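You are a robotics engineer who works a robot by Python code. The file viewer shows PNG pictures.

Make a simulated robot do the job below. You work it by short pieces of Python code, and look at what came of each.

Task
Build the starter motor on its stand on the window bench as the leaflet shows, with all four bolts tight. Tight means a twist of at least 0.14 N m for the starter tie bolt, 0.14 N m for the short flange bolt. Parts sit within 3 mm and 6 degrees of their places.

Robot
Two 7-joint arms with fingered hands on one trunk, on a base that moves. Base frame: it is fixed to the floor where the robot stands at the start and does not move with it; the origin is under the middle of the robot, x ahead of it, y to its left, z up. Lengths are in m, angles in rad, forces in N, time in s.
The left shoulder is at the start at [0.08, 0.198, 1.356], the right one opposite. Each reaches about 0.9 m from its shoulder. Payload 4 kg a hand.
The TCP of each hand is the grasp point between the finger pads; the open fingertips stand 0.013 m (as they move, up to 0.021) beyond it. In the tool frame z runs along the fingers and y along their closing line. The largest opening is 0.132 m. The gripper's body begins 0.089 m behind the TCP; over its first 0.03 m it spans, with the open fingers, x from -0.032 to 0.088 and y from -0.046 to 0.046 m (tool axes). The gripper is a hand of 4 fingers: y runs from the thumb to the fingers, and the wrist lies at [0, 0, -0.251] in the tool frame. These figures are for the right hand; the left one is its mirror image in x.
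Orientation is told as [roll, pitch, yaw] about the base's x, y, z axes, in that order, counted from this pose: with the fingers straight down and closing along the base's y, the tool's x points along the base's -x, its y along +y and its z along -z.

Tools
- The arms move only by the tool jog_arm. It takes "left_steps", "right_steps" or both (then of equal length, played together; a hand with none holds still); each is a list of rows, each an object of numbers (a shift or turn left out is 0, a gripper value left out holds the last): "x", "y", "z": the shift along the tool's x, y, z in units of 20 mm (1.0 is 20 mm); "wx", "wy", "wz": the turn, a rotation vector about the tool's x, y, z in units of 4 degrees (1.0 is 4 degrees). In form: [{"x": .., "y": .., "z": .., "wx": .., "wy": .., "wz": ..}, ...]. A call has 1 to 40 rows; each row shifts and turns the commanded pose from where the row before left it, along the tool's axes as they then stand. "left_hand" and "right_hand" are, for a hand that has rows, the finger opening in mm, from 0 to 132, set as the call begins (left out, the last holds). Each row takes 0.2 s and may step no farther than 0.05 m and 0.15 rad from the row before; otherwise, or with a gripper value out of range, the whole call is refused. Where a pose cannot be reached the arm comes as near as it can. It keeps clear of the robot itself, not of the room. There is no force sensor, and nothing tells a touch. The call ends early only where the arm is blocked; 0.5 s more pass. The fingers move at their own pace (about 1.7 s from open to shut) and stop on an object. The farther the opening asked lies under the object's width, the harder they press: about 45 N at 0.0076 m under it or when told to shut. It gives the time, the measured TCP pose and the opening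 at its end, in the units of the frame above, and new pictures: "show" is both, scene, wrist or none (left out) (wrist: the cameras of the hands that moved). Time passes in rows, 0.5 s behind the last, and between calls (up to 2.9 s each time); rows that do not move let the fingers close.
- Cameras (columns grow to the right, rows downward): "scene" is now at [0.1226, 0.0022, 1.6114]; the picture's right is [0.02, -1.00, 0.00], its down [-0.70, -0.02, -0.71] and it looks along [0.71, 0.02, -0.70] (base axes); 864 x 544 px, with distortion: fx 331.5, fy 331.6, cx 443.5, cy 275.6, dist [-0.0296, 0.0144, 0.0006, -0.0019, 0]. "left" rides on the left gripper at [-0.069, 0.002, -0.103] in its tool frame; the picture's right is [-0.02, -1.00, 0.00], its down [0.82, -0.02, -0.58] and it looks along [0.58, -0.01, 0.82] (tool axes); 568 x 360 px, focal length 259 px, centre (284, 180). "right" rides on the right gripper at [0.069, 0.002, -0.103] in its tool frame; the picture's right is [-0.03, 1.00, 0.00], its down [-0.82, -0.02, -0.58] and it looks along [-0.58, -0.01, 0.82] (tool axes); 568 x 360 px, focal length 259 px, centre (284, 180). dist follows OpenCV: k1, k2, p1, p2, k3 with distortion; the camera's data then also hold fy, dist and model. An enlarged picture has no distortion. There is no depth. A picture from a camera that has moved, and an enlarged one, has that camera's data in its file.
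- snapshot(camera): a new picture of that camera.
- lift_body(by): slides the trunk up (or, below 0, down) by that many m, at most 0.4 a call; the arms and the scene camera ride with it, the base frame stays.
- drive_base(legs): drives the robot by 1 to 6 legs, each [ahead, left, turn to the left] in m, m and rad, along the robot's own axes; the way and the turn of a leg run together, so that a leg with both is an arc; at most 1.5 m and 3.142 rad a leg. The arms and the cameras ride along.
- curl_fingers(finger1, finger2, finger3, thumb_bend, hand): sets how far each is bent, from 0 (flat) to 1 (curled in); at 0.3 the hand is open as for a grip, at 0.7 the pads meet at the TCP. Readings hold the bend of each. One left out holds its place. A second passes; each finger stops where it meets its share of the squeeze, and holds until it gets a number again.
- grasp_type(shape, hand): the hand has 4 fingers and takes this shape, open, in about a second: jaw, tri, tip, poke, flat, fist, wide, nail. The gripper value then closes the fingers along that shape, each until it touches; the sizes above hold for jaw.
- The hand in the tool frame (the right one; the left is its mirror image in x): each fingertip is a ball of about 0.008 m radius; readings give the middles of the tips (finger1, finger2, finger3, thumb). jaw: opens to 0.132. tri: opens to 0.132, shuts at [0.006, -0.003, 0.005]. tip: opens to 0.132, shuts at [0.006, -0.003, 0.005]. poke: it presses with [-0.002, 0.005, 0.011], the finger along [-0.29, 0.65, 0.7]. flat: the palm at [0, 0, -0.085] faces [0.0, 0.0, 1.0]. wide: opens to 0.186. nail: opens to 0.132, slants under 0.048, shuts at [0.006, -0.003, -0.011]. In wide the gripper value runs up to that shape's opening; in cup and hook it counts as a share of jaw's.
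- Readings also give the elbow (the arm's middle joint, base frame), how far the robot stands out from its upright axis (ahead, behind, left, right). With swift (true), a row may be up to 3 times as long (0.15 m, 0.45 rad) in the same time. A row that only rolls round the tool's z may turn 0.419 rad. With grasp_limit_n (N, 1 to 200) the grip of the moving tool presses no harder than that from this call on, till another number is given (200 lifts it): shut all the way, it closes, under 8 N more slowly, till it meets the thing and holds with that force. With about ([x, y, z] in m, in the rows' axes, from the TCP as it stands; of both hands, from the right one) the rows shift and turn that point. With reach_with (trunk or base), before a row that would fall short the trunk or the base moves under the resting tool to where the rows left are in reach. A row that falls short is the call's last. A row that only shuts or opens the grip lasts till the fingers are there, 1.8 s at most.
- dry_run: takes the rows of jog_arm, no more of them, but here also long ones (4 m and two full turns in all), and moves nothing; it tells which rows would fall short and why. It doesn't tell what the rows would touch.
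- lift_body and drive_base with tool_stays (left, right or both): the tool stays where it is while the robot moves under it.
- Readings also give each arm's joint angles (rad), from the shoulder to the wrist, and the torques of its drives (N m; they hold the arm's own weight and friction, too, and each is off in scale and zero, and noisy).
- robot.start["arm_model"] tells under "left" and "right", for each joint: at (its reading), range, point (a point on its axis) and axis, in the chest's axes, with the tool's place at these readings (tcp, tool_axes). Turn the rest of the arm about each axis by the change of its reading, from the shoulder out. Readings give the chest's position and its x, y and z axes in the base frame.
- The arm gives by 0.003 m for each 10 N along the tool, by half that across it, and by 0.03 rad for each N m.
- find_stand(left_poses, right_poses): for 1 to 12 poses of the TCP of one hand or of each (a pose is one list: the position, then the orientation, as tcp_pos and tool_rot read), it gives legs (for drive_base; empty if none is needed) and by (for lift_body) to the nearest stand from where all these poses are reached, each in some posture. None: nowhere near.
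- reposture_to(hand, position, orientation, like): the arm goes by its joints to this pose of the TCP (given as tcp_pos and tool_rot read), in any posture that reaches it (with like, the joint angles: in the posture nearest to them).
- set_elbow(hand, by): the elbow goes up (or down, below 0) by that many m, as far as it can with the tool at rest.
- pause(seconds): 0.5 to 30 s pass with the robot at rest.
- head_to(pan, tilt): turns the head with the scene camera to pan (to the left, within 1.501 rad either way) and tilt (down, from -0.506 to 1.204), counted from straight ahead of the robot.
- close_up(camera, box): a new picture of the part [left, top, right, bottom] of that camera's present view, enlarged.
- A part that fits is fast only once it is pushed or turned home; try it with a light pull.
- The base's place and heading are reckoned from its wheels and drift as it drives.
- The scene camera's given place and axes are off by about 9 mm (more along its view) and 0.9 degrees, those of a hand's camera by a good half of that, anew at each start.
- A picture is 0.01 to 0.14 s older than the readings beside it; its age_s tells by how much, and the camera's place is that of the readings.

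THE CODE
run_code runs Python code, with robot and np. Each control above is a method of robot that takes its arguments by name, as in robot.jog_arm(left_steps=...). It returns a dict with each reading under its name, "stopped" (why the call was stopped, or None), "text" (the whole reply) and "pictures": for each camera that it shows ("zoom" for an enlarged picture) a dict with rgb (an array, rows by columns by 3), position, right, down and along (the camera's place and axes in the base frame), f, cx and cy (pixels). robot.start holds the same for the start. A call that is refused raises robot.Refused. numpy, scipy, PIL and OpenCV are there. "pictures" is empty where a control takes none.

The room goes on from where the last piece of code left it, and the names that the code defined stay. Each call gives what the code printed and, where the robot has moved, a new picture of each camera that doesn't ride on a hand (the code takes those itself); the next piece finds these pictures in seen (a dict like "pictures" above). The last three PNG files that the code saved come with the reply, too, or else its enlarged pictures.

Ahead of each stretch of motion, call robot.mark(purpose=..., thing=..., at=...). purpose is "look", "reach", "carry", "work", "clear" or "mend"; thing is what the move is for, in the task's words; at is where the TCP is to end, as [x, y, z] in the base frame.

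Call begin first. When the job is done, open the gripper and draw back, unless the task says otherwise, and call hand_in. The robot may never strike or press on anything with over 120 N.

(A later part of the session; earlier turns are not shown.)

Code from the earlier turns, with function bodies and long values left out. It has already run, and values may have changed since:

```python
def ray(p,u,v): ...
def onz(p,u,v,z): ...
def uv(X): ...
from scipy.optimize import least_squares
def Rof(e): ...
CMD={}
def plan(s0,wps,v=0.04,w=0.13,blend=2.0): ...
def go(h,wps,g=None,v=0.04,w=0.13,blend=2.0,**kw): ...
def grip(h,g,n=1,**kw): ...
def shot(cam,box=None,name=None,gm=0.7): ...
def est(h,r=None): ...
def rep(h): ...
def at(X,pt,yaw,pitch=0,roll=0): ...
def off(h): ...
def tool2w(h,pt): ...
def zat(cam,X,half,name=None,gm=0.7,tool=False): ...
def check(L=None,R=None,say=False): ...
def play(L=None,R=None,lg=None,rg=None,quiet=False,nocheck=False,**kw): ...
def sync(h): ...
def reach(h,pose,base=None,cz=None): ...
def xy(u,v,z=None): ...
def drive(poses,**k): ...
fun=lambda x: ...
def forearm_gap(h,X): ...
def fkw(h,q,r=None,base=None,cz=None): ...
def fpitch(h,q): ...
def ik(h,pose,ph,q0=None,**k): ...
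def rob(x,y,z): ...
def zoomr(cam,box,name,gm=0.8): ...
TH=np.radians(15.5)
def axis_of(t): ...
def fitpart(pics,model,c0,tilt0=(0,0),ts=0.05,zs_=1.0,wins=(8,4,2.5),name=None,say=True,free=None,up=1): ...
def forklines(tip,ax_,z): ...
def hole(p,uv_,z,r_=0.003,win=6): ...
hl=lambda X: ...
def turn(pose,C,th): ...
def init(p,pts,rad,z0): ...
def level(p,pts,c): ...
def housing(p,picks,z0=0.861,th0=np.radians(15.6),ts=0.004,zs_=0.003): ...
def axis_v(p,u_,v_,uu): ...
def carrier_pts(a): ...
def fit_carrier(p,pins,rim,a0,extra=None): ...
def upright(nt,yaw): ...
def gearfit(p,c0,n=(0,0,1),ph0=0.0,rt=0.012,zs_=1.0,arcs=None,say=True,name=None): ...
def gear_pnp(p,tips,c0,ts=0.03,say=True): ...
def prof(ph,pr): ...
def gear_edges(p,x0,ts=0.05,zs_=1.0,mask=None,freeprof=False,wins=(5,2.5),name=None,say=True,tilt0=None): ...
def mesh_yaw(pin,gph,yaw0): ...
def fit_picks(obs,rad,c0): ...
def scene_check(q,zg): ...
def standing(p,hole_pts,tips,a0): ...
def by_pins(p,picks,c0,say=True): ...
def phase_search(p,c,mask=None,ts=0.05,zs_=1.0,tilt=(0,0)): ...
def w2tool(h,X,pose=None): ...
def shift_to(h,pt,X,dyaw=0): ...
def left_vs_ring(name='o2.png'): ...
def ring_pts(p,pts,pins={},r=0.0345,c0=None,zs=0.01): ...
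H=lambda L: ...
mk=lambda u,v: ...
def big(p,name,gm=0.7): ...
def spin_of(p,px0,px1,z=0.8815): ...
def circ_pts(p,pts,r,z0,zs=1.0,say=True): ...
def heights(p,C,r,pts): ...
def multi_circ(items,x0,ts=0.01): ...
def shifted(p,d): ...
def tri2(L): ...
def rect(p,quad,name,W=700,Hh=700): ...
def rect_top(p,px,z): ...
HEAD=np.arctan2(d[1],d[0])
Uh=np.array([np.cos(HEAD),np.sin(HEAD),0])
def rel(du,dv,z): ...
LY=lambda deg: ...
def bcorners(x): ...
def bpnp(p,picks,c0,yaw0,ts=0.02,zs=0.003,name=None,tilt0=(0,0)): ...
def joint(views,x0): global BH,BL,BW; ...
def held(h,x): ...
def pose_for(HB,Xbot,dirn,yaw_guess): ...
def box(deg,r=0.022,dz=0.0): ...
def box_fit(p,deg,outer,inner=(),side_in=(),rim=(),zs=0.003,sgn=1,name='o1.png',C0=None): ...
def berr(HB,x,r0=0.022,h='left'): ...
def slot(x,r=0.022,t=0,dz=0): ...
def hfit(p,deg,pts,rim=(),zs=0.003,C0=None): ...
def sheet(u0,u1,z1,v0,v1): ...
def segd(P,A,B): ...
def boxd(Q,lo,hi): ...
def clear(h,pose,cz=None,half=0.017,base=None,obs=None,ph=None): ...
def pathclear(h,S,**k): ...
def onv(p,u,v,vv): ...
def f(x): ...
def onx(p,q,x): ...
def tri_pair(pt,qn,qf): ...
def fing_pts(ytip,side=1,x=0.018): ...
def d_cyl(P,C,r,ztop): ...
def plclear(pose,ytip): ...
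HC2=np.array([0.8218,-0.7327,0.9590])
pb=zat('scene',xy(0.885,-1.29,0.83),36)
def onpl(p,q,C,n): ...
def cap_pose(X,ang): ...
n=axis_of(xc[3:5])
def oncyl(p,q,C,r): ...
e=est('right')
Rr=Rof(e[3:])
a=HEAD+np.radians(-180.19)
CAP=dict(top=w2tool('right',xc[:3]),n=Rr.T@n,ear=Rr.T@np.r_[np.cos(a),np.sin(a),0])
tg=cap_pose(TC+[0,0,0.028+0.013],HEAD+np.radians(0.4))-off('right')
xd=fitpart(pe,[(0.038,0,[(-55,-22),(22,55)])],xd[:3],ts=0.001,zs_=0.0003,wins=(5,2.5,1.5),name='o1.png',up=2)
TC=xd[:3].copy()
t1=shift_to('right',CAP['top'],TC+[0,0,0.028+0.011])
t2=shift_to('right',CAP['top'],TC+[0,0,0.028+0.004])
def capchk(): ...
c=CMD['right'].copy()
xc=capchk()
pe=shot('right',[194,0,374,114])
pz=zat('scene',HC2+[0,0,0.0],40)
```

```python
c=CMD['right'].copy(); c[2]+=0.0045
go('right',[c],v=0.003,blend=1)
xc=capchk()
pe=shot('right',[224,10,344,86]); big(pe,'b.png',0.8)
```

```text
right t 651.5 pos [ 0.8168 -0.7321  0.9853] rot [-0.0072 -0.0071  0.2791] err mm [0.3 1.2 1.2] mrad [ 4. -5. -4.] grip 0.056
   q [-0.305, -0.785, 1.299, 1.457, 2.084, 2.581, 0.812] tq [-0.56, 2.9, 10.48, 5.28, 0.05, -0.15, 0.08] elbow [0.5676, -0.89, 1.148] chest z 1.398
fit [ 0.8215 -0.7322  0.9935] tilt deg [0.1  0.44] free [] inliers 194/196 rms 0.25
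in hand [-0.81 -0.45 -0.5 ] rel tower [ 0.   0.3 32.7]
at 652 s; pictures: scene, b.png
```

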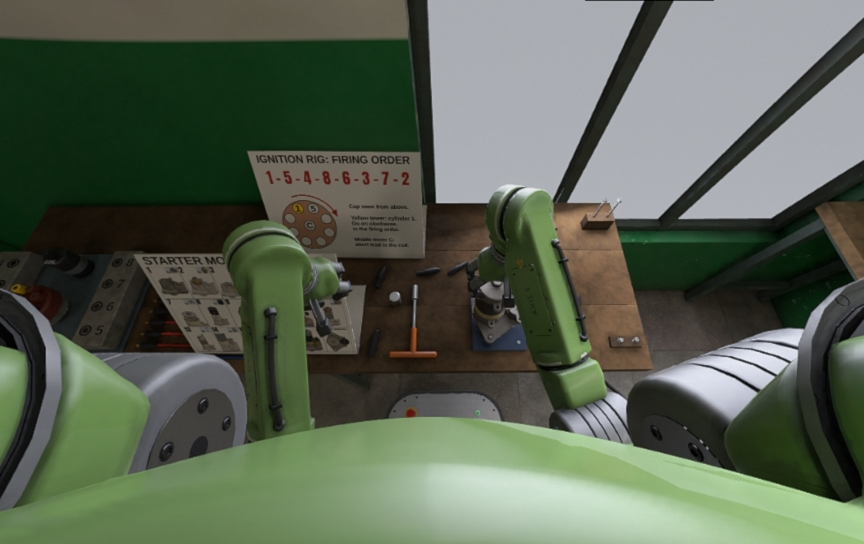

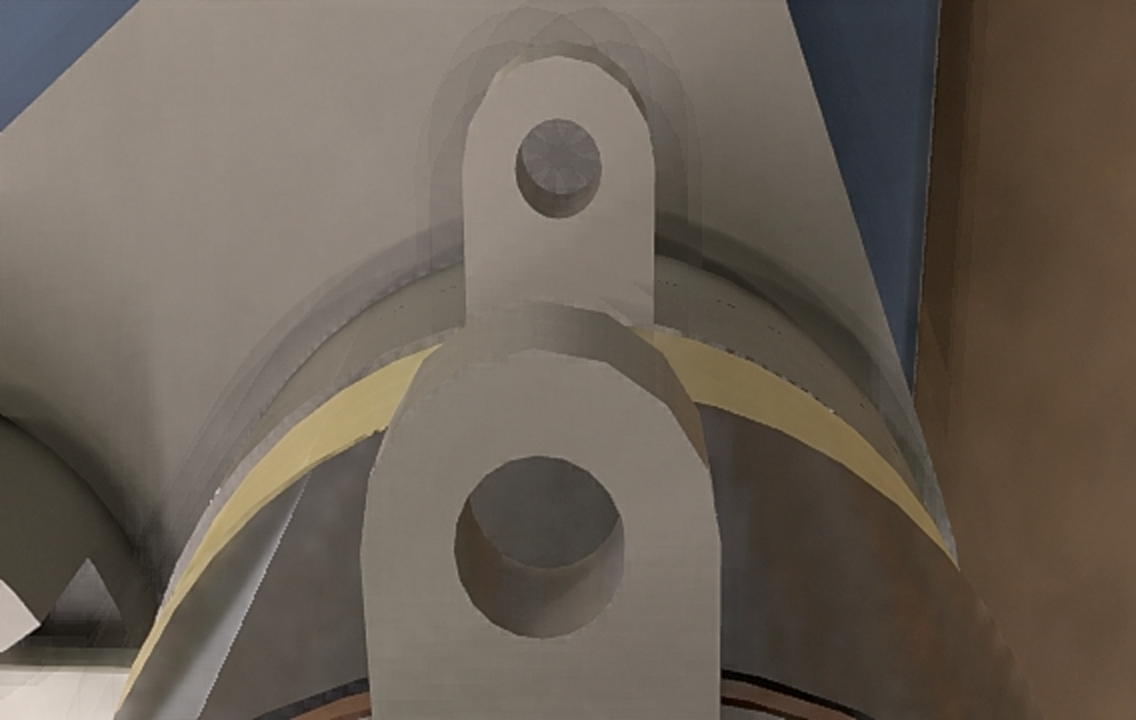

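```python
n=axis_of(xc[3:5])
hc=np.mean([onz(pe,*q,xc[2]-0.016) for q in H([(540,455),(454,545),(542,639),(625,548)])],0)
hh=np.mean([onz(pe,*q,0.8615) for q in H([(558,118),(515,168),(558,218),(602,168)])],0)
print('cap hole',uv(hc[:2])-uv(xc[:2]),'housing hole',uv(hh[:2])-uv(xc[:2]))
# tower silhouette as a plumb line
for nm,a_,b_ in (('right',(957,562),(1046,715)),('left',(170,597),(114,715))):
    for q in (a_,b_):
        o,d=ray(pe,*H([q])[0]); t=np.array([d[1],-d[0]]); t/=np.linalg.norm(t); s_=((xc[:2]-o[:2])@d[:2])/(d[:2]@d[:2])
        print(nm,round(((xc[:2]-o[:2])@t)*1000,2),'z',round(o[2]+s_*d[2],4))
lo=H([(230,500),(300,420),(380,370),(440,343),(640,327),(720,352),(800,395),(860,445),(920,510)])
c_=circ_pts(pe,lo,0.038,0.866,zs=0.003); print(uv(c_[:2])-uv(xc[:2]))
```

```text
cap hole [-0.0469 -0.0003] housing hole [-0.0495 -0.0012]
right 37.85 z 0.8589
right 38.62 z 0.9075
left -39.1 z 0.882
left -38.45 z 0.9114
circle [ 0.8213 -0.7334  0.8617] [-0.24  0.08 -0.06  0.11  0.25  0.03 -0.1  -0.24  0.04]
[-0.0006 -0.0011]
at 652 s; pictures: none, as the robot has not moved
```

```python
c=CMD['right'].copy(); up=c.copy(); up[2]+=0.04
side=np.r_[xy(0.68,-1.09,1.03),0,0,HEAD]
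robot.mark(purpose='clear',thing='end cap',at=[float(x) for x in side[:3]])
grip('right',82,n=2,quiet=True)
xc=capchk()
go('right',[(up,0.015),side]); sync('left')
pz=zat('scene',HC2+[0,0,-0.02],40); big(pz,'c.png')
```

```text
fit [ 0.8215 -0.7326  0.9933] tilt deg [0.15 0.44] free [] inliers 197/200 rms 0.20
in hand [-0.56 -0.63 -0.98] rel tower [-0.  -0.1 32.5]
right t 655.7 pos [ 0.9463 -0.867   1.0305] rot [-0.0025 -0.0028  0.2792] err mm [-0.3  1.6  0.5] mrad [-2. -3.  6.] grip 0.0826
   q [0.211, -0.503, 1.513, 0.974, 2.061, 2.618, 0.267] tq [-1.29, 6.58, 12.11, 5.11, -0.02, -0.08, 0.07] elbow [0.651, -0.883, 1.1949] chest z 1.398
at 656 s; pictures: scene, c.png
```

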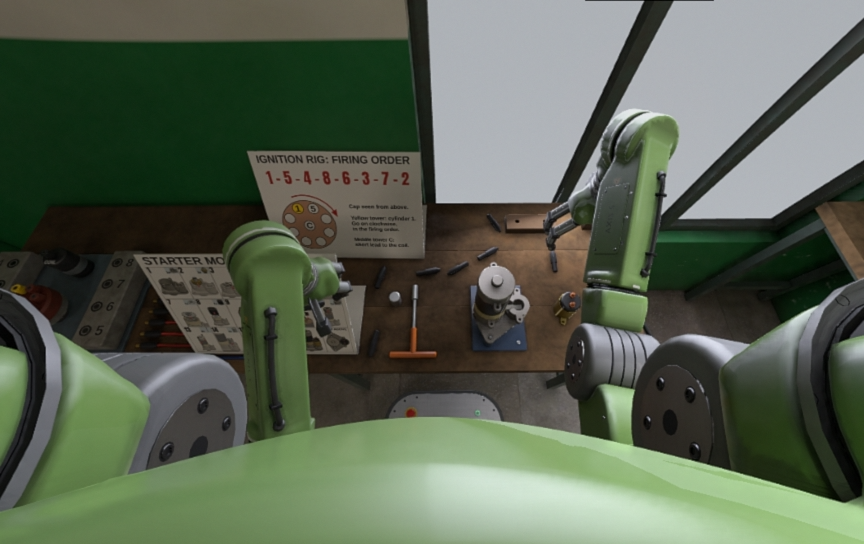

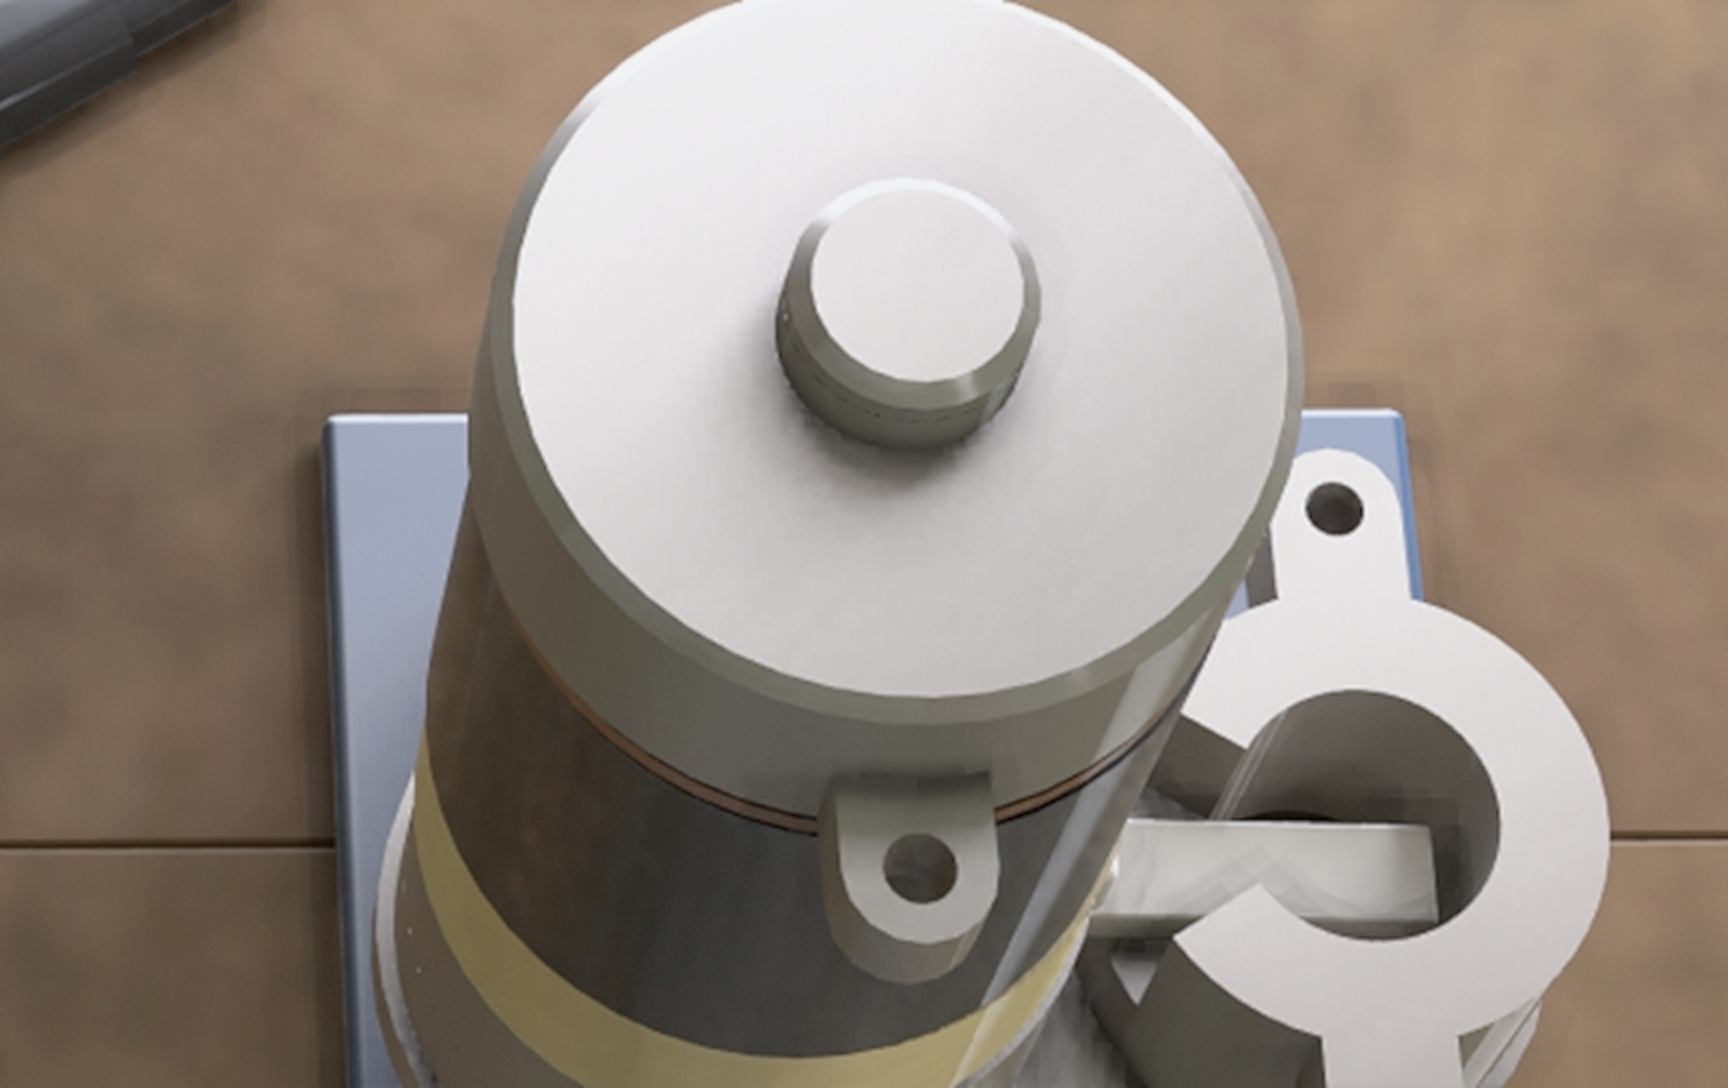

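```python
pz=zat('scene',HC2+[0,0,-0.02],75); big(pz,'a.png',0.9)
pr=shot('right'); big(pr,'b.png',0.9)
```

```text
at 656 s; pictures: a.png, b.png
```

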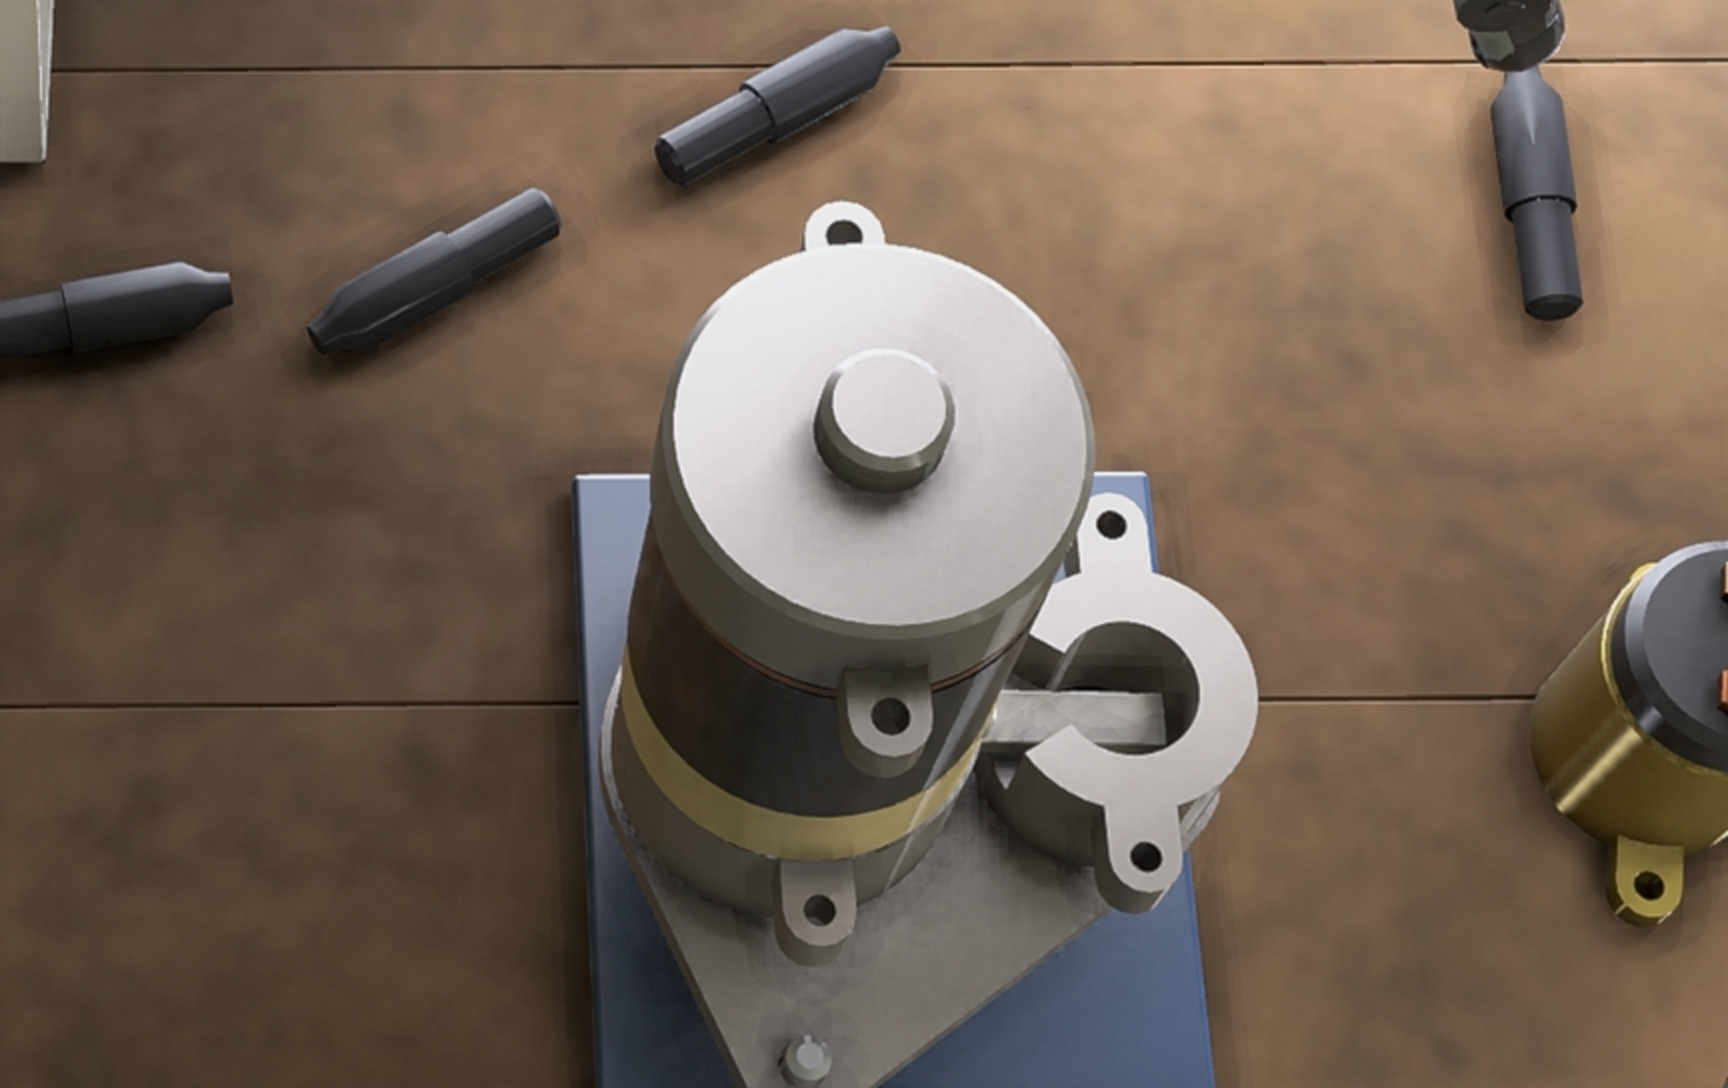

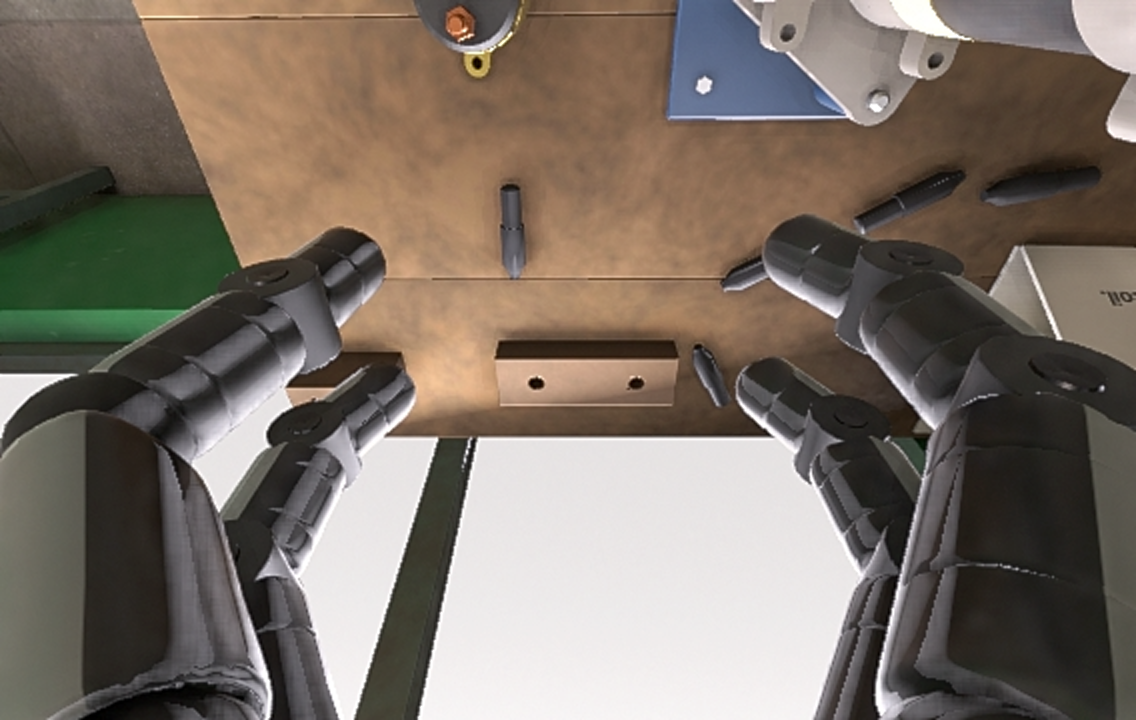

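```python
hh=onz(pz,*H([(819,909)])[0],0.860); s1=onz(pz,*H([(1111,524)])[0],0.860); s2=onz(pz,*H([(1146,857)])[0],0.860)
print('housing',uv(hh[:2]),uv(s1[:2]),uv(s2[:2]))
for z in (0.970,0.973,0.976,0.979):
    a_=onz(pz,*H([(890,716)])[0],z); b_=onz(pz,*H([(844,235)])[0],z); print(z,uv(a_[:2]),uv(b_[:2]),np.linalg.norm(a_-b_)/2)
ax=xy(*(uv((s1[:2]+s2[:2])/2)+[0,0.0686])); print('axis',uv(ax))
def axfit(pts):
    f=lambda x:np.array([np.linalg.norm(onz(pz,*q,x[0])[:2]-x[2:4])-x[1] for q in pts]+[(x[2]-ax[0])*3,(x[3]-ax[1])*0.3])*1000
    s=least_squares(f,[0.97,0.038,*ax],x_scale=0.001); print(np.round(s.x[:2],4),uv(s.x[2:4])-uv(ax),np.round(s.fun,1))
axfit(H([(672,420),(700,515),(770,592),(890,626),(1000,592),(1065,520),(1086,440),(1050,335),(960,265),(860,244),(750,282),(690,350)]))
axfit(H([(680,590),(720,635),(780,673),(835,688),(935,683),(990,660),(1025,633)]))
axfit(H([(684,600),(720,642),(780,681),(835,696),(935,691),(990,667),(1025,640)]))
axfit(H([(635,690),(680,760),(740,800),(820,816),(900,800),(960,762)]))
axfit(H([(630,735),(670,800),(730,840),(815,858),(890,845),(945,810)]))
```

```text
housing [ 0.5464 -0.9257] [ 0.6317 -0.9945] [ 0.5572 -0.9946]
0.97 [ 0.5511 -0.9244] [ 0.6481 -0.9226] 0.048464526797911654
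0.973 [ 0.5501 -0.9239] [ 0.6466 -0.9221] 0.04824231438710052
0.976 [ 0.5491 -0.9234] [ 0.6451 -0.9216] 0.048020101976289406
0.979 [ 0.5481 -0.9228] [ 0.6437 -0.9211] 0.04779788956547828
axis [ 0.5944 -0.9259]
[0.9975 0.0369] [0.0012 0.0044] [ 0.2 -0.2  0.6  0.3 -0.5 -0.7  0.1  0.4  0.1  0.2 -0.4 -0.1  0.   1.4]
[0.9701 0.0398] [0.001  0.0036] [ 0.2  0.1  0.1 -0.2 -0.3 -0.1  0.1  0.   1.1]
[0.9651 0.0395] [0.0008 0.0029] [ 0.1  0.2  0.2 -0.2 -0.3 -0.1  0.1  0.   0.9]
[0.8923 0.0389] [0.0007 0.0025] [-0.1  0.3  0.2 -0.2 -0.4  0.2  0.   0.8]
[0.8675 0.0399] [0.0002 0.0008] [-0.2  0.4  0.  -0.3 -0.   0.1  0.   0.3]
at 656 s; pictures: none, as the robot has not moved
```

```python
def onvert(p,q,P):
    o,d=ray(p,*H([q])[0]); s=((P[:2]-o[:2])@d[:2])/(d[:2]@d[:2]); return o+s*d
b0=onz(pb,*H([(251,964)])[0],0.760); t0=onvert(pb,(398,749),b0); print('block corner',uv(b0[:2]),t0)
zt=t0[2]
for hole,top,fl in (((538,655),(822,250),(797,281)),((856,652),(1166,249),(1139,280))):
    h_=onz(pb,*H([hole])[0],zt); T=onvert(pb,top,h_); F=onvert(pb,fl,h_); print(uv(h_[:2]),'top',uv(T[:2]),T[2],'flange',F[2])
T=onvert(pb,(822,250),onz(pb,*H([(538,655)])[0],zt))
hx=np.array([onz(pb,*q,T[2]) for q in H([(789,216),(838,215),(872,251),(853,285),(804,286),(772,251)])]); d=hx[:,:2]-hx[:,:2].mean(0); print(np.linalg.norm(d,axis=1),np.degrees(np.arctan2(d[:,1],d[:,0])-TH))
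print('shank',np.linalg.norm(onz(pb,*H([(628,500)])[0],0.85)-onz(pb,*H([(672,512)])[0],0.85)))
```

```text
block corner [ 0.8686 -1.2386] [ 1.1683 -0.9608  0.81  ]
[ 0.883  -1.2583] top [ 0.8837 -1.2575] 0.8920431487491115 flange 0.8859630428029532
[ 0.8832 -1.2986] top [ 0.8838 -1.2979] 0.8916886282137216 flange 0.8856071268044963
[0.0057 0.0059 0.0059 0.0056 0.0059 0.0058] [  29.0678  -30.6575  -90.895  -151.3817  148.6053   90.1858]
shank 0.005299903494061859
at 656 s; pictures: none, as the robot has not moved
```

```python
TU,TV=uv(TC[:2]); print(TU,TV)
def legdist(u,v,th):
    out=[]
    for lv in (-1.31,-0.455):
        d=np.array([0.51-u,lv-v]); c,s=np.cos(th),np.sin(th); q=np.abs([c*d[0]+s*d[1],-s*d[0]+c*d[1]])-np.array([0.275,0.28])+0.07
        out.append(np.linalg.norm(np.maximum(q,0))+min(max(q),0)-0.07-0.028)
    return min(out)
FR=np.array([-0.018,0,0.005])
def okz(h,P,base,cz):
    r=reach(h,P,base=base,cz=cz)[2]; return r is not None
def zmax(h,P,base,cz,z0):
    z=z0
    P=P.copy(); best=None
    for z in np.arange(z0-0.06,z0+0.08,0.005):
        P[2]=z
        if okz(h,P,base,cz): best=z
    return best
res=[]
for th in (0,10,20,30):
  for u in (0.15,0.17,0.19,0.21,0.23):
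    for v in (-0.98,-1.02,-1.06,-1.10,-1.14):
        ld=legdist(u,v,np.radians(th))
        if ld<0.025: continue
        base=np.r_[xy(u,v),TH+np.radians(th)]
        Pn=at(xy(TU-0.048,TV,1.105),FR,TH); Pp=at(xy(0.885,-1.3013,0.889),FR,TH)
        zm=zmax('right',Pn,base,1.425,1.11)
        cz=[c for c in np.arange(1.2,1.431,0.01) if okz('right',Pp,base,c)]
        if zm and zm>=1.095 and cz: print(th,u,v,round(ld,3),'zmax near',round(zm,3),'pick chest max',round(max(cz),2))
```

```text
0.5958939729838255 -0.9254258106571164
0 0.15 -1.02 0.076 zmax near 1.12 pick chest max 1.22
0 0.15 -1.06 0.062 zmax near 1.145 pick chest max 1.25
0 0.15 -1.1 0.057 zmax near 1.19 pick chest max 1.26
0 0.15 -1.14 0.057 zmax near 1.19 pick chest max 1.25
0 0.17 -1.02 0.059 zmax near 1.11 pick chest max 1.32
0 0.17 -1.06 0.043 zmax near 1.135 pick chest max 1.33
0 0.17 -1.1 0.037 zmax near 1.175 pick chest max 1.34
0 0.17 -1.14 0.037 zmax near 1.19 pick chest max 1.33
0 0.19 -1.02 0.042 zmax near 1.1 pick chest max 1.38
10 0.15 -1.06 0.047 zmax near 1.115 pick chest max 1.37
10 0.15 -1.1 0.03 zmax near 1.145 pick chest max 1.37
10 0.17 -1.06 0.031 zmax near 1.105 pick chest max 1.41
20 0.15 -1.1 0.028 zmax near 1.11 pick chest max 1.43
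at 656 s; pictures: none, as the robot has not moved
```

```python
print(Rof([0,np.radians(10),TH])[:,2]@Uh)
for lean in (0,-6,-10):
  for th,u,v in ((0,0.17,-1.10),(0,0.16,-1.10),(0,0.17,-1.06),(0,0.18,-1.04),(10,0.15,-1.10),(0,0.15,-1.10),(0,0.15,-1.06)):
        base=np.r_[xy(u,v),TH+np.radians(th)]; pit=np.radians(lean)
        Ps=dict(near=at(xy(TU-0.048,TV,1.11),FR,TH,pit),far=at(xy(TU+0.048,TV,1.11),FR,TH+np.pi,pit),pick=at(xy(0.885,-1.3013,0.889),FR,TH,pit),low=at(xy(TU+0.048,TV,0.98),FR,TH+np.pi,pit))
        out={}
        for k,P in Ps.items():
            cz=[c for c in np.arange(1.2,1.431,0.01) if okz('right',P,base,c)]; out[k]=(round(float(min(cz)),2),round(float(max(cz)),2)) if cz else None
        print(lean,th,u,v,out)
```

```text
-0.17364755661288112
0 0 0.17 -1.1 {'near': (1.37, 1.43), 'far': (1.28, 1.43), 'pick': (1.2, 1.34), 'low': (1.2, 1.43)}
0 0 0.16 -1.1 {'near': (1.36, 1.43), 'far': (1.27, 1.43), 'pick': (1.2, 1.3), 'low': (1.2, 1.43)}
0 0 0.17 -1.06 {'near': (1.41, 1.43), 'far': (1.3, 1.43), 'pick': (1.2, 1.33), 'low': (1.2, 1.43)}
0 0 0.18 -1.04 {'near': (1.43, 1.43), 'far': (1.31, 1.43), 'pick': (1.2, 1.36), 'low': (1.2, 1.43)}
0 10 0.15 -1.1 {'near': (1.4, 1.43), 'far': (1.3, 1.43), 'pick': (1.2, 1.37), 'low': (1.2, 1.43)}
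0 0 0.15 -1.1 {'near': (1.34, 1.43), 'far': (1.26, 1.43), 'pick': (1.2, 1.26), 'low': (1.2, 1.43)}
0 0 0.15 -1.06 {'near': (1.4, 1.43), 'far': (1.29, 1.43), 'pick': (1.2, 1.25), 'low': (1.2, 1.43)}
-6 0 0.17 -1.1 {'near': (1.37, 1.43), 'far': (1.31, 1.43), 'pick': (1.2, 1.4), 'low': (1.2, 1.43)}
-6 0 0.16 -1.1 {'near': (1.36, 1.43), 'far': (1.3, 1.43), 'pick': (1.2, 1.38), 'low': (1.2, 1.43)}
-6 0 0.17 -1.06 {'near': (1.4, 1.43), 'far': (1.33, 1.43), 'pick': (1.2, 1.4), 'low': (1.2, 1.43)}
-6 0 0.18 -1.04 {'near': (1.41, 1.43), 'far': (1.35, 1.43), 'pick': (1.2, 1.42), 'low': (1.22, 1.43)}
-6 10 0.15 -1.1 {'near': (1.39, 1.43), 'far': (1.33, 1.43), 'pick': (1.2, 1.43), 'low': (1.2, 1.43)}
-6 0 0.15 -1.1 {'near': (1.35, 1.43), 'far': (1.29, 1.43), 'pick': (1.2, 1.35), 'low': (1.2, 1.43)}
-6 0 0.15 -1.06 {'near': (1.38, 1.43), 'far': (1.32, 1.43), 'pick': (1.2, 1.35), 'low': (1.2, 1.43)}
-10 0 0.17 -1.1 {'near': (1.36, 1.43), 'far': (1.32, 1.43), 'pick': (1.2, 1.43), 'low': (1.2, 1.43)}
-10 0 0.16 -1.1 {'near': (1.34, 1.43), 'far': (1.31, 1.43), 'pick': (1.2, 1.42), 'low': (1.2, 1.43)}
-10 0 0.17 -1.06 {'near': (1.39, 1.43), 'far': (1.35, 1.43), 'pick': (1.2, 1.43), 'low': (1.22, 1.43)}
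-10 0 0.18 -1.04 {'near': (1.4, 1.43), 'far': (1.36, 1.43), 'pick': (1.2, 1.43), 'low': (1.23, 1.43)}
-10 10 0.15 -1.1 {'near': (1.38, 1.43), 'far': (1.34, 1.43), 'pick': (1.2, 1.43), 'low': (1.21, 1.43)}
-10 0 0.15 -1.1 {'near': (1.34, 1.43), 'far': (1.3, 1.43), 'pick': (1.2, 1.39), 'low': (1.2, 1.43)}
-10 0 0.15 -1.06 {'near': (1.38, 1.43), 'far': (1.33, 1.43), 'pick': (1.2, 1.39), 'low': (1.2, 1.43)}
at 656 s; pictures: none, as the robot has not moved
```

```python
sync('left')
pk=np.r_[xy(0.545,-0.39,1.01),0,0,LY(0)]
mid=np.r_[xy(0.57,-0.52,1.03),0,np.radians(5),LY(12)]
S=plan(CMD['left'],[mid,pk]); print(pathclear('left',S))
assert check(L=S)
robot.mark(purpose='clear',thing='left hand',at=[float(x) for x in pk[:3]])
play(L=S); sync('right')
robot.mark(purpose='reach',thing='starter tie bolt',at=[float(x) for x in xy(0.867,-1.26,0.894)])
drive([np.r_[xy(0.16,-1.10),TH]])
sc=shot('scene',name='a.png')
```

```text
{'leaf': ('fing', 40, 2), 'sign': ('fing', 280, 2), 'gusset': ('fing', 58, 3)}
left hand would fall short: row 2, 3, 4, 5, 6, 7, 8 (row 2: the arm would meet the robot's body; short by 0.015 m and 0.052 rad; another posture of the arm reaches the last pose; with reach_with the robot looks for a place from which the rows are in reach)
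left fingertips at the last pose, as now bent (base frame): [[0.616, -0.252, 1.004], [0.651, -0.242, 1.004], [0.642, -0.211, 1.004], [0.608, -0.221, 1.004]]
Traceback (most recent call last):
  File "code337", line 5, in <module>
    assert check(L=S)
           ~~~~~^^^^^
AssertionError
at 656 s; pictures: scene
```

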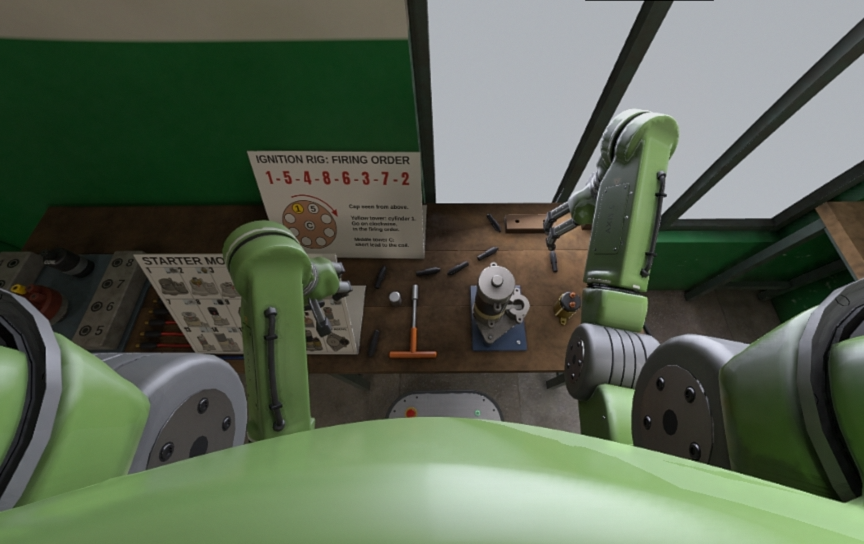

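```python
pk=np.r_[xy(0.545,-0.39,1.01),0,np.radians(-5),LY(0)]
mid=np.r_[xy(0.565,-0.575,1.03),0,np.radians(-6),LY(15)]
S=plan(CMD['left'],[mid,pk]); print(pathclear('left',S))
assert check(L=S)
robot.mark(purpose='clear',thing='left hand',at=[float(x) for x in pk[:3]])
play(L=S); sync('right')
robot.mark(purpose='reach',thing='starter tie bolt',at=[float(x) for x in xy(0.867,-1.26,0.894)])
drive([np.r_[xy(0.16,-1.10),TH]])
```

```text
{'leaf': ('fing', 42, 3), 'sign': ('fing', 282, 3), 'gusset': ('fing', 62, 6), 'noreach': [4, 5]}
left hand would fall short: row 3, 4, 5, 6, 7, 8, 9, 10 (row 3: the arm would meet the robot's body; short by 0.003 m and 0.07 rad; another posture of the arm reaches the last pose; with reach_with the robot looks for a place from which the rows are in reach)
left fingertips at the last pose, as now bent (base frame): [[0.616, -0.252, 1.006], [0.651, -0.242, 1.002], [0.642, -0.211, 1.002], [0.607, -0.221, 1.006]]
Traceback (most recent call last):
  File "code338", line 4, in <module>
    assert check(L=S)
           ~~~~~^^^^^
AssertionError
at 656 s; pictures: scene
```

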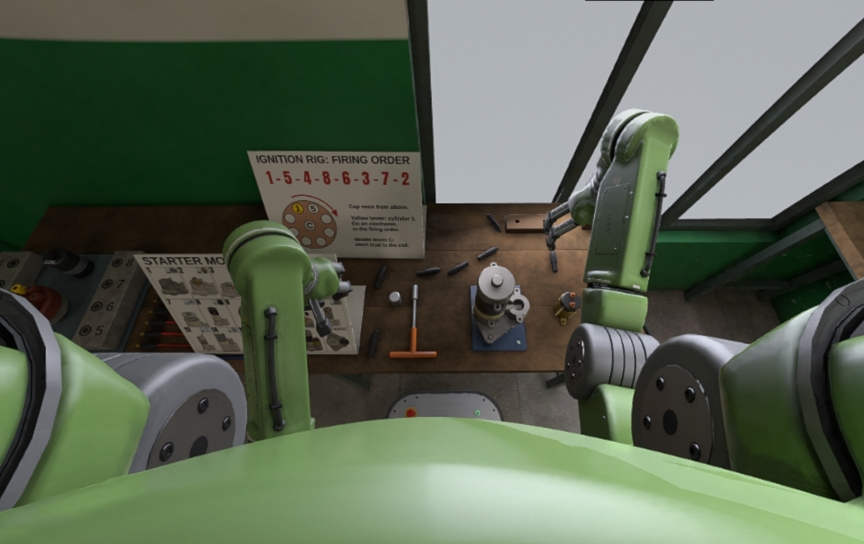

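```python
pk=np.r_[xy(0.60,-0.68,1.02),0,0,LY(0)]
mid=np.r_[xy(0.575,-0.65,1.03),0,np.radians(10),LY(15)]
S=plan(CMD['left'],[mid,pk]); print(pathclear('left',S))
assert check(L=S)
robot.mark(purpose='clear',thing='left hand',at=[float(x) for x in pk[:3]])
play(L=S); sync('right')
robot.mark(purpose='reach',thing='starter tie bolt',at=[float(x) for x in xy(0.867,-1.26,0.894)])
r=drive([np.r_[xy(0.16,-1.10),TH]],tool_stays='left'); print(r['text'][:300]); rep('left'); rep('right')
```

```text
{'leaf': ('fing', 37, 5), 'sign': ('fing', 249, 5), 'gusset': ('fing', 98, 0)}
left t 657.5 pos [ 0.7592 -0.4966  1.0193] rot [ 0.0017 -0.0005 -2.8668] err mm [-0.7 -1.7 -0.7] mrad [ 2. -0.  2.] grip 0.0162
   q [-0.229, -0.874, 1.499, 1.372, 1.11, -2.653, -0.225] tq [0.11, 3.92, 11.85, 6.14, -0.02, 0.1, 0.04] elbow [0.4666, -0.5085, 1.18] chest z 1.4004
[[-0.07515437058829215, -0.28978942960719256, 0.0005260340591211055]] -> [0.4421, -0.8087, 0.266] [ 0.2099 -0.8974] None
t: 660.2
left_tcp_pos: [0.7592, -0.4923, 1.019]
left_tool_rot: [0.002, -0.003, -2.865]
left_grip_width: 0.0162
left_shape: tip
left_bend: [0.65, 0.65, 0.65, 0.65]
left_fingertips: [[-0.0174, 0.0161, 0.0046], [0.0184, 0.0165, 0.0055], [0.018, -0.0155, 0.0046], [-0.0183, -0.0167, 0.0055]]
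left_joint a
left t 660.2 pos [ 0.7574 -0.4931  1.0186] rot [ 0.0016 -0.0022 -2.8657] err mm [0. 0. 0.] mrad [0. 0. 0.] grip 0.0162
   q [0.079, -0.773, 1.454, 1.33, 1.148, -2.698, -0.494] tq [0.29, 3.95, 12.05, 6.3, 0.03, 0.06, 0.05] elbow [0.4844, -0.5924, 1.1706] chest z 1.4005
right t 660.2 pos [ 0.9469 -0.9585  1.0295] rot [-0.0015  0.0004  0.2713] err mm [0. 0. 0.] mrad [0. 0. 0.] grip 0.0826
   q [0.213, -0.499, 1.499, 0.979, 2.068, 2.611, 0.279] tq [-0.42, 6.23, 12.61, 5.05, -0.01, 0.02, 0.06] elbow [0.6528, -0.9748, 1.1959] chest z 1.4005
at 660 s; pictures: scene
```

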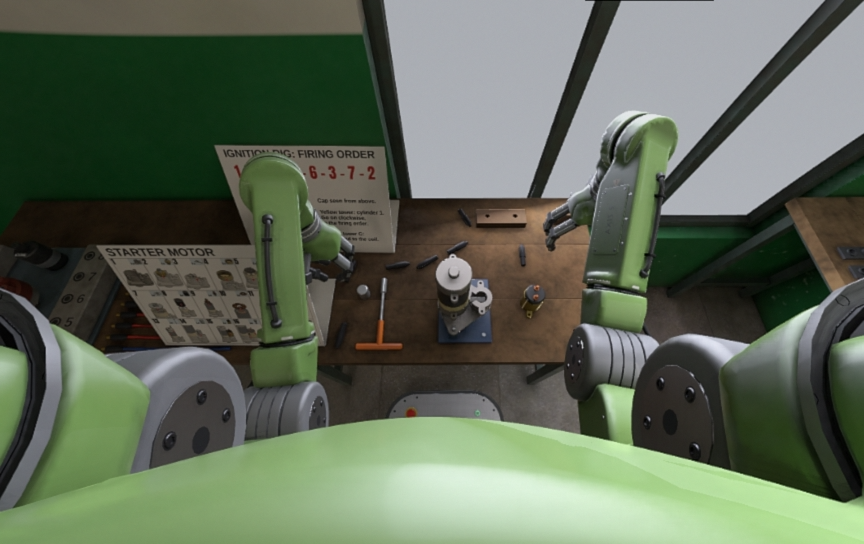

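```python
print([l for l in r['text'].split('\n') if ':' not in l[:26] or 'short' in l or 'stop' in l])
pk=np.r_[xy(0.71,-0.685,1.06),0,0,LY(0)]
S=plan(CMD['left'],[pk]); print(pathclear('left',S))
assert check(L=S)
robot.mark(purpose='clear',thing='left hand',at=[float(x) for x in pk[:3]])
play(L=S); sync('right')
robot.mark(purpose='reach',thing='starter tie bolt',at=[float(x) for x in xy(0.867,-1.26,0.894)])
r=drive([np.r_[xy(0.16,-1.10),TH]],tool_stays='left'); print([l for l in r['text'].split('\n') if ':' not in l[:26] or 'short' in l or 'stop' in l]); rep('left'); rep('right')
```

```text
['trunk travel left (down, up): [-0.81, 0.03]', 'cut short: leg 1']
{'leaf': ('fing', 32, 0), 'sign': ('fing', 172, 4), 'gusset': ('fing', 135, 0)}
left t 662.2 pos [ 0.8685 -0.4729  1.0601] rot [ 0.0017 -0.0017 -2.8649] err mm [ 1.2 -2.6  0.1] mrad [ 2. -2.  3.] grip 0.0162
   q [0.038, -0.265, 1.471, 0.796, 1.124, -2.669, -0.476] tq [0.47, 9.61, 13.55, 5.77, 0.06, 0.07, 0.11] elbow [0.5893, -0.5585, 1.2163] chest z 1.4057
[[-0.049446853204862376, -0.20267855728296477, 0.004526034059121109]] -> [0.4494, -1.012, 0.273] [ 0.1626 -1.0953] None
['trunk travel left (down, up): [-0.811, 0.029]']
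left t 666.8 pos [ 0.8682 -0.468   1.0589] rot [ 0.0042  0.0064 -2.8689] err mm [0. 0. 0.] mrad [0. 0. 0.] grip 0.0162
   q [0.435, 0.288, 0.998, 0.681, 1.049, -2.573, -0.96] tq [0.28, 15.11, 13.45, 6.29, -0.05, 0.09, 0.04] elbow [0.6386, -0.6601, 1.2292] chest z 1.3995
right t 666.8 pos [ 0.9547 -1.1601  1.0282] rot [-0.0007 -0.0003  0.2761] err mm [0. 0. 0.] mrad [0. 0. 0.] grip 0.0826
   q [0.213, -0.503, 1.499, 0.984, 2.068, 2.611, 0.279] tq [-0.65, 7.11, 11.82, 4.93, 0.06, -0.01, 0.12] elbow [0.6602, -1.1751, 1.1941] chest z 1.3995
at 667 s; pictures: scene
```

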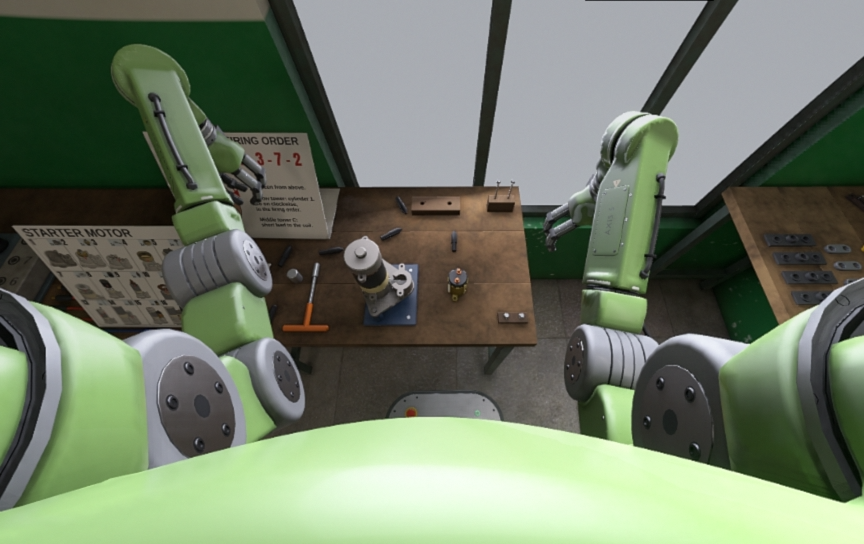

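```python
pb=zat('scene',xy(0.885,-1.28,0.84),30); big(pb,'a.png')
pz=zat('scene',HC2+[0,0,-0.02],70); big(pz,'b.png',0.9)
ps=zat('scene',xy(0.523,-1.28,0.78),24); big(ps,'c.png')
```

```text
at 667 s; pictures: a.png, b.png, c.png
```

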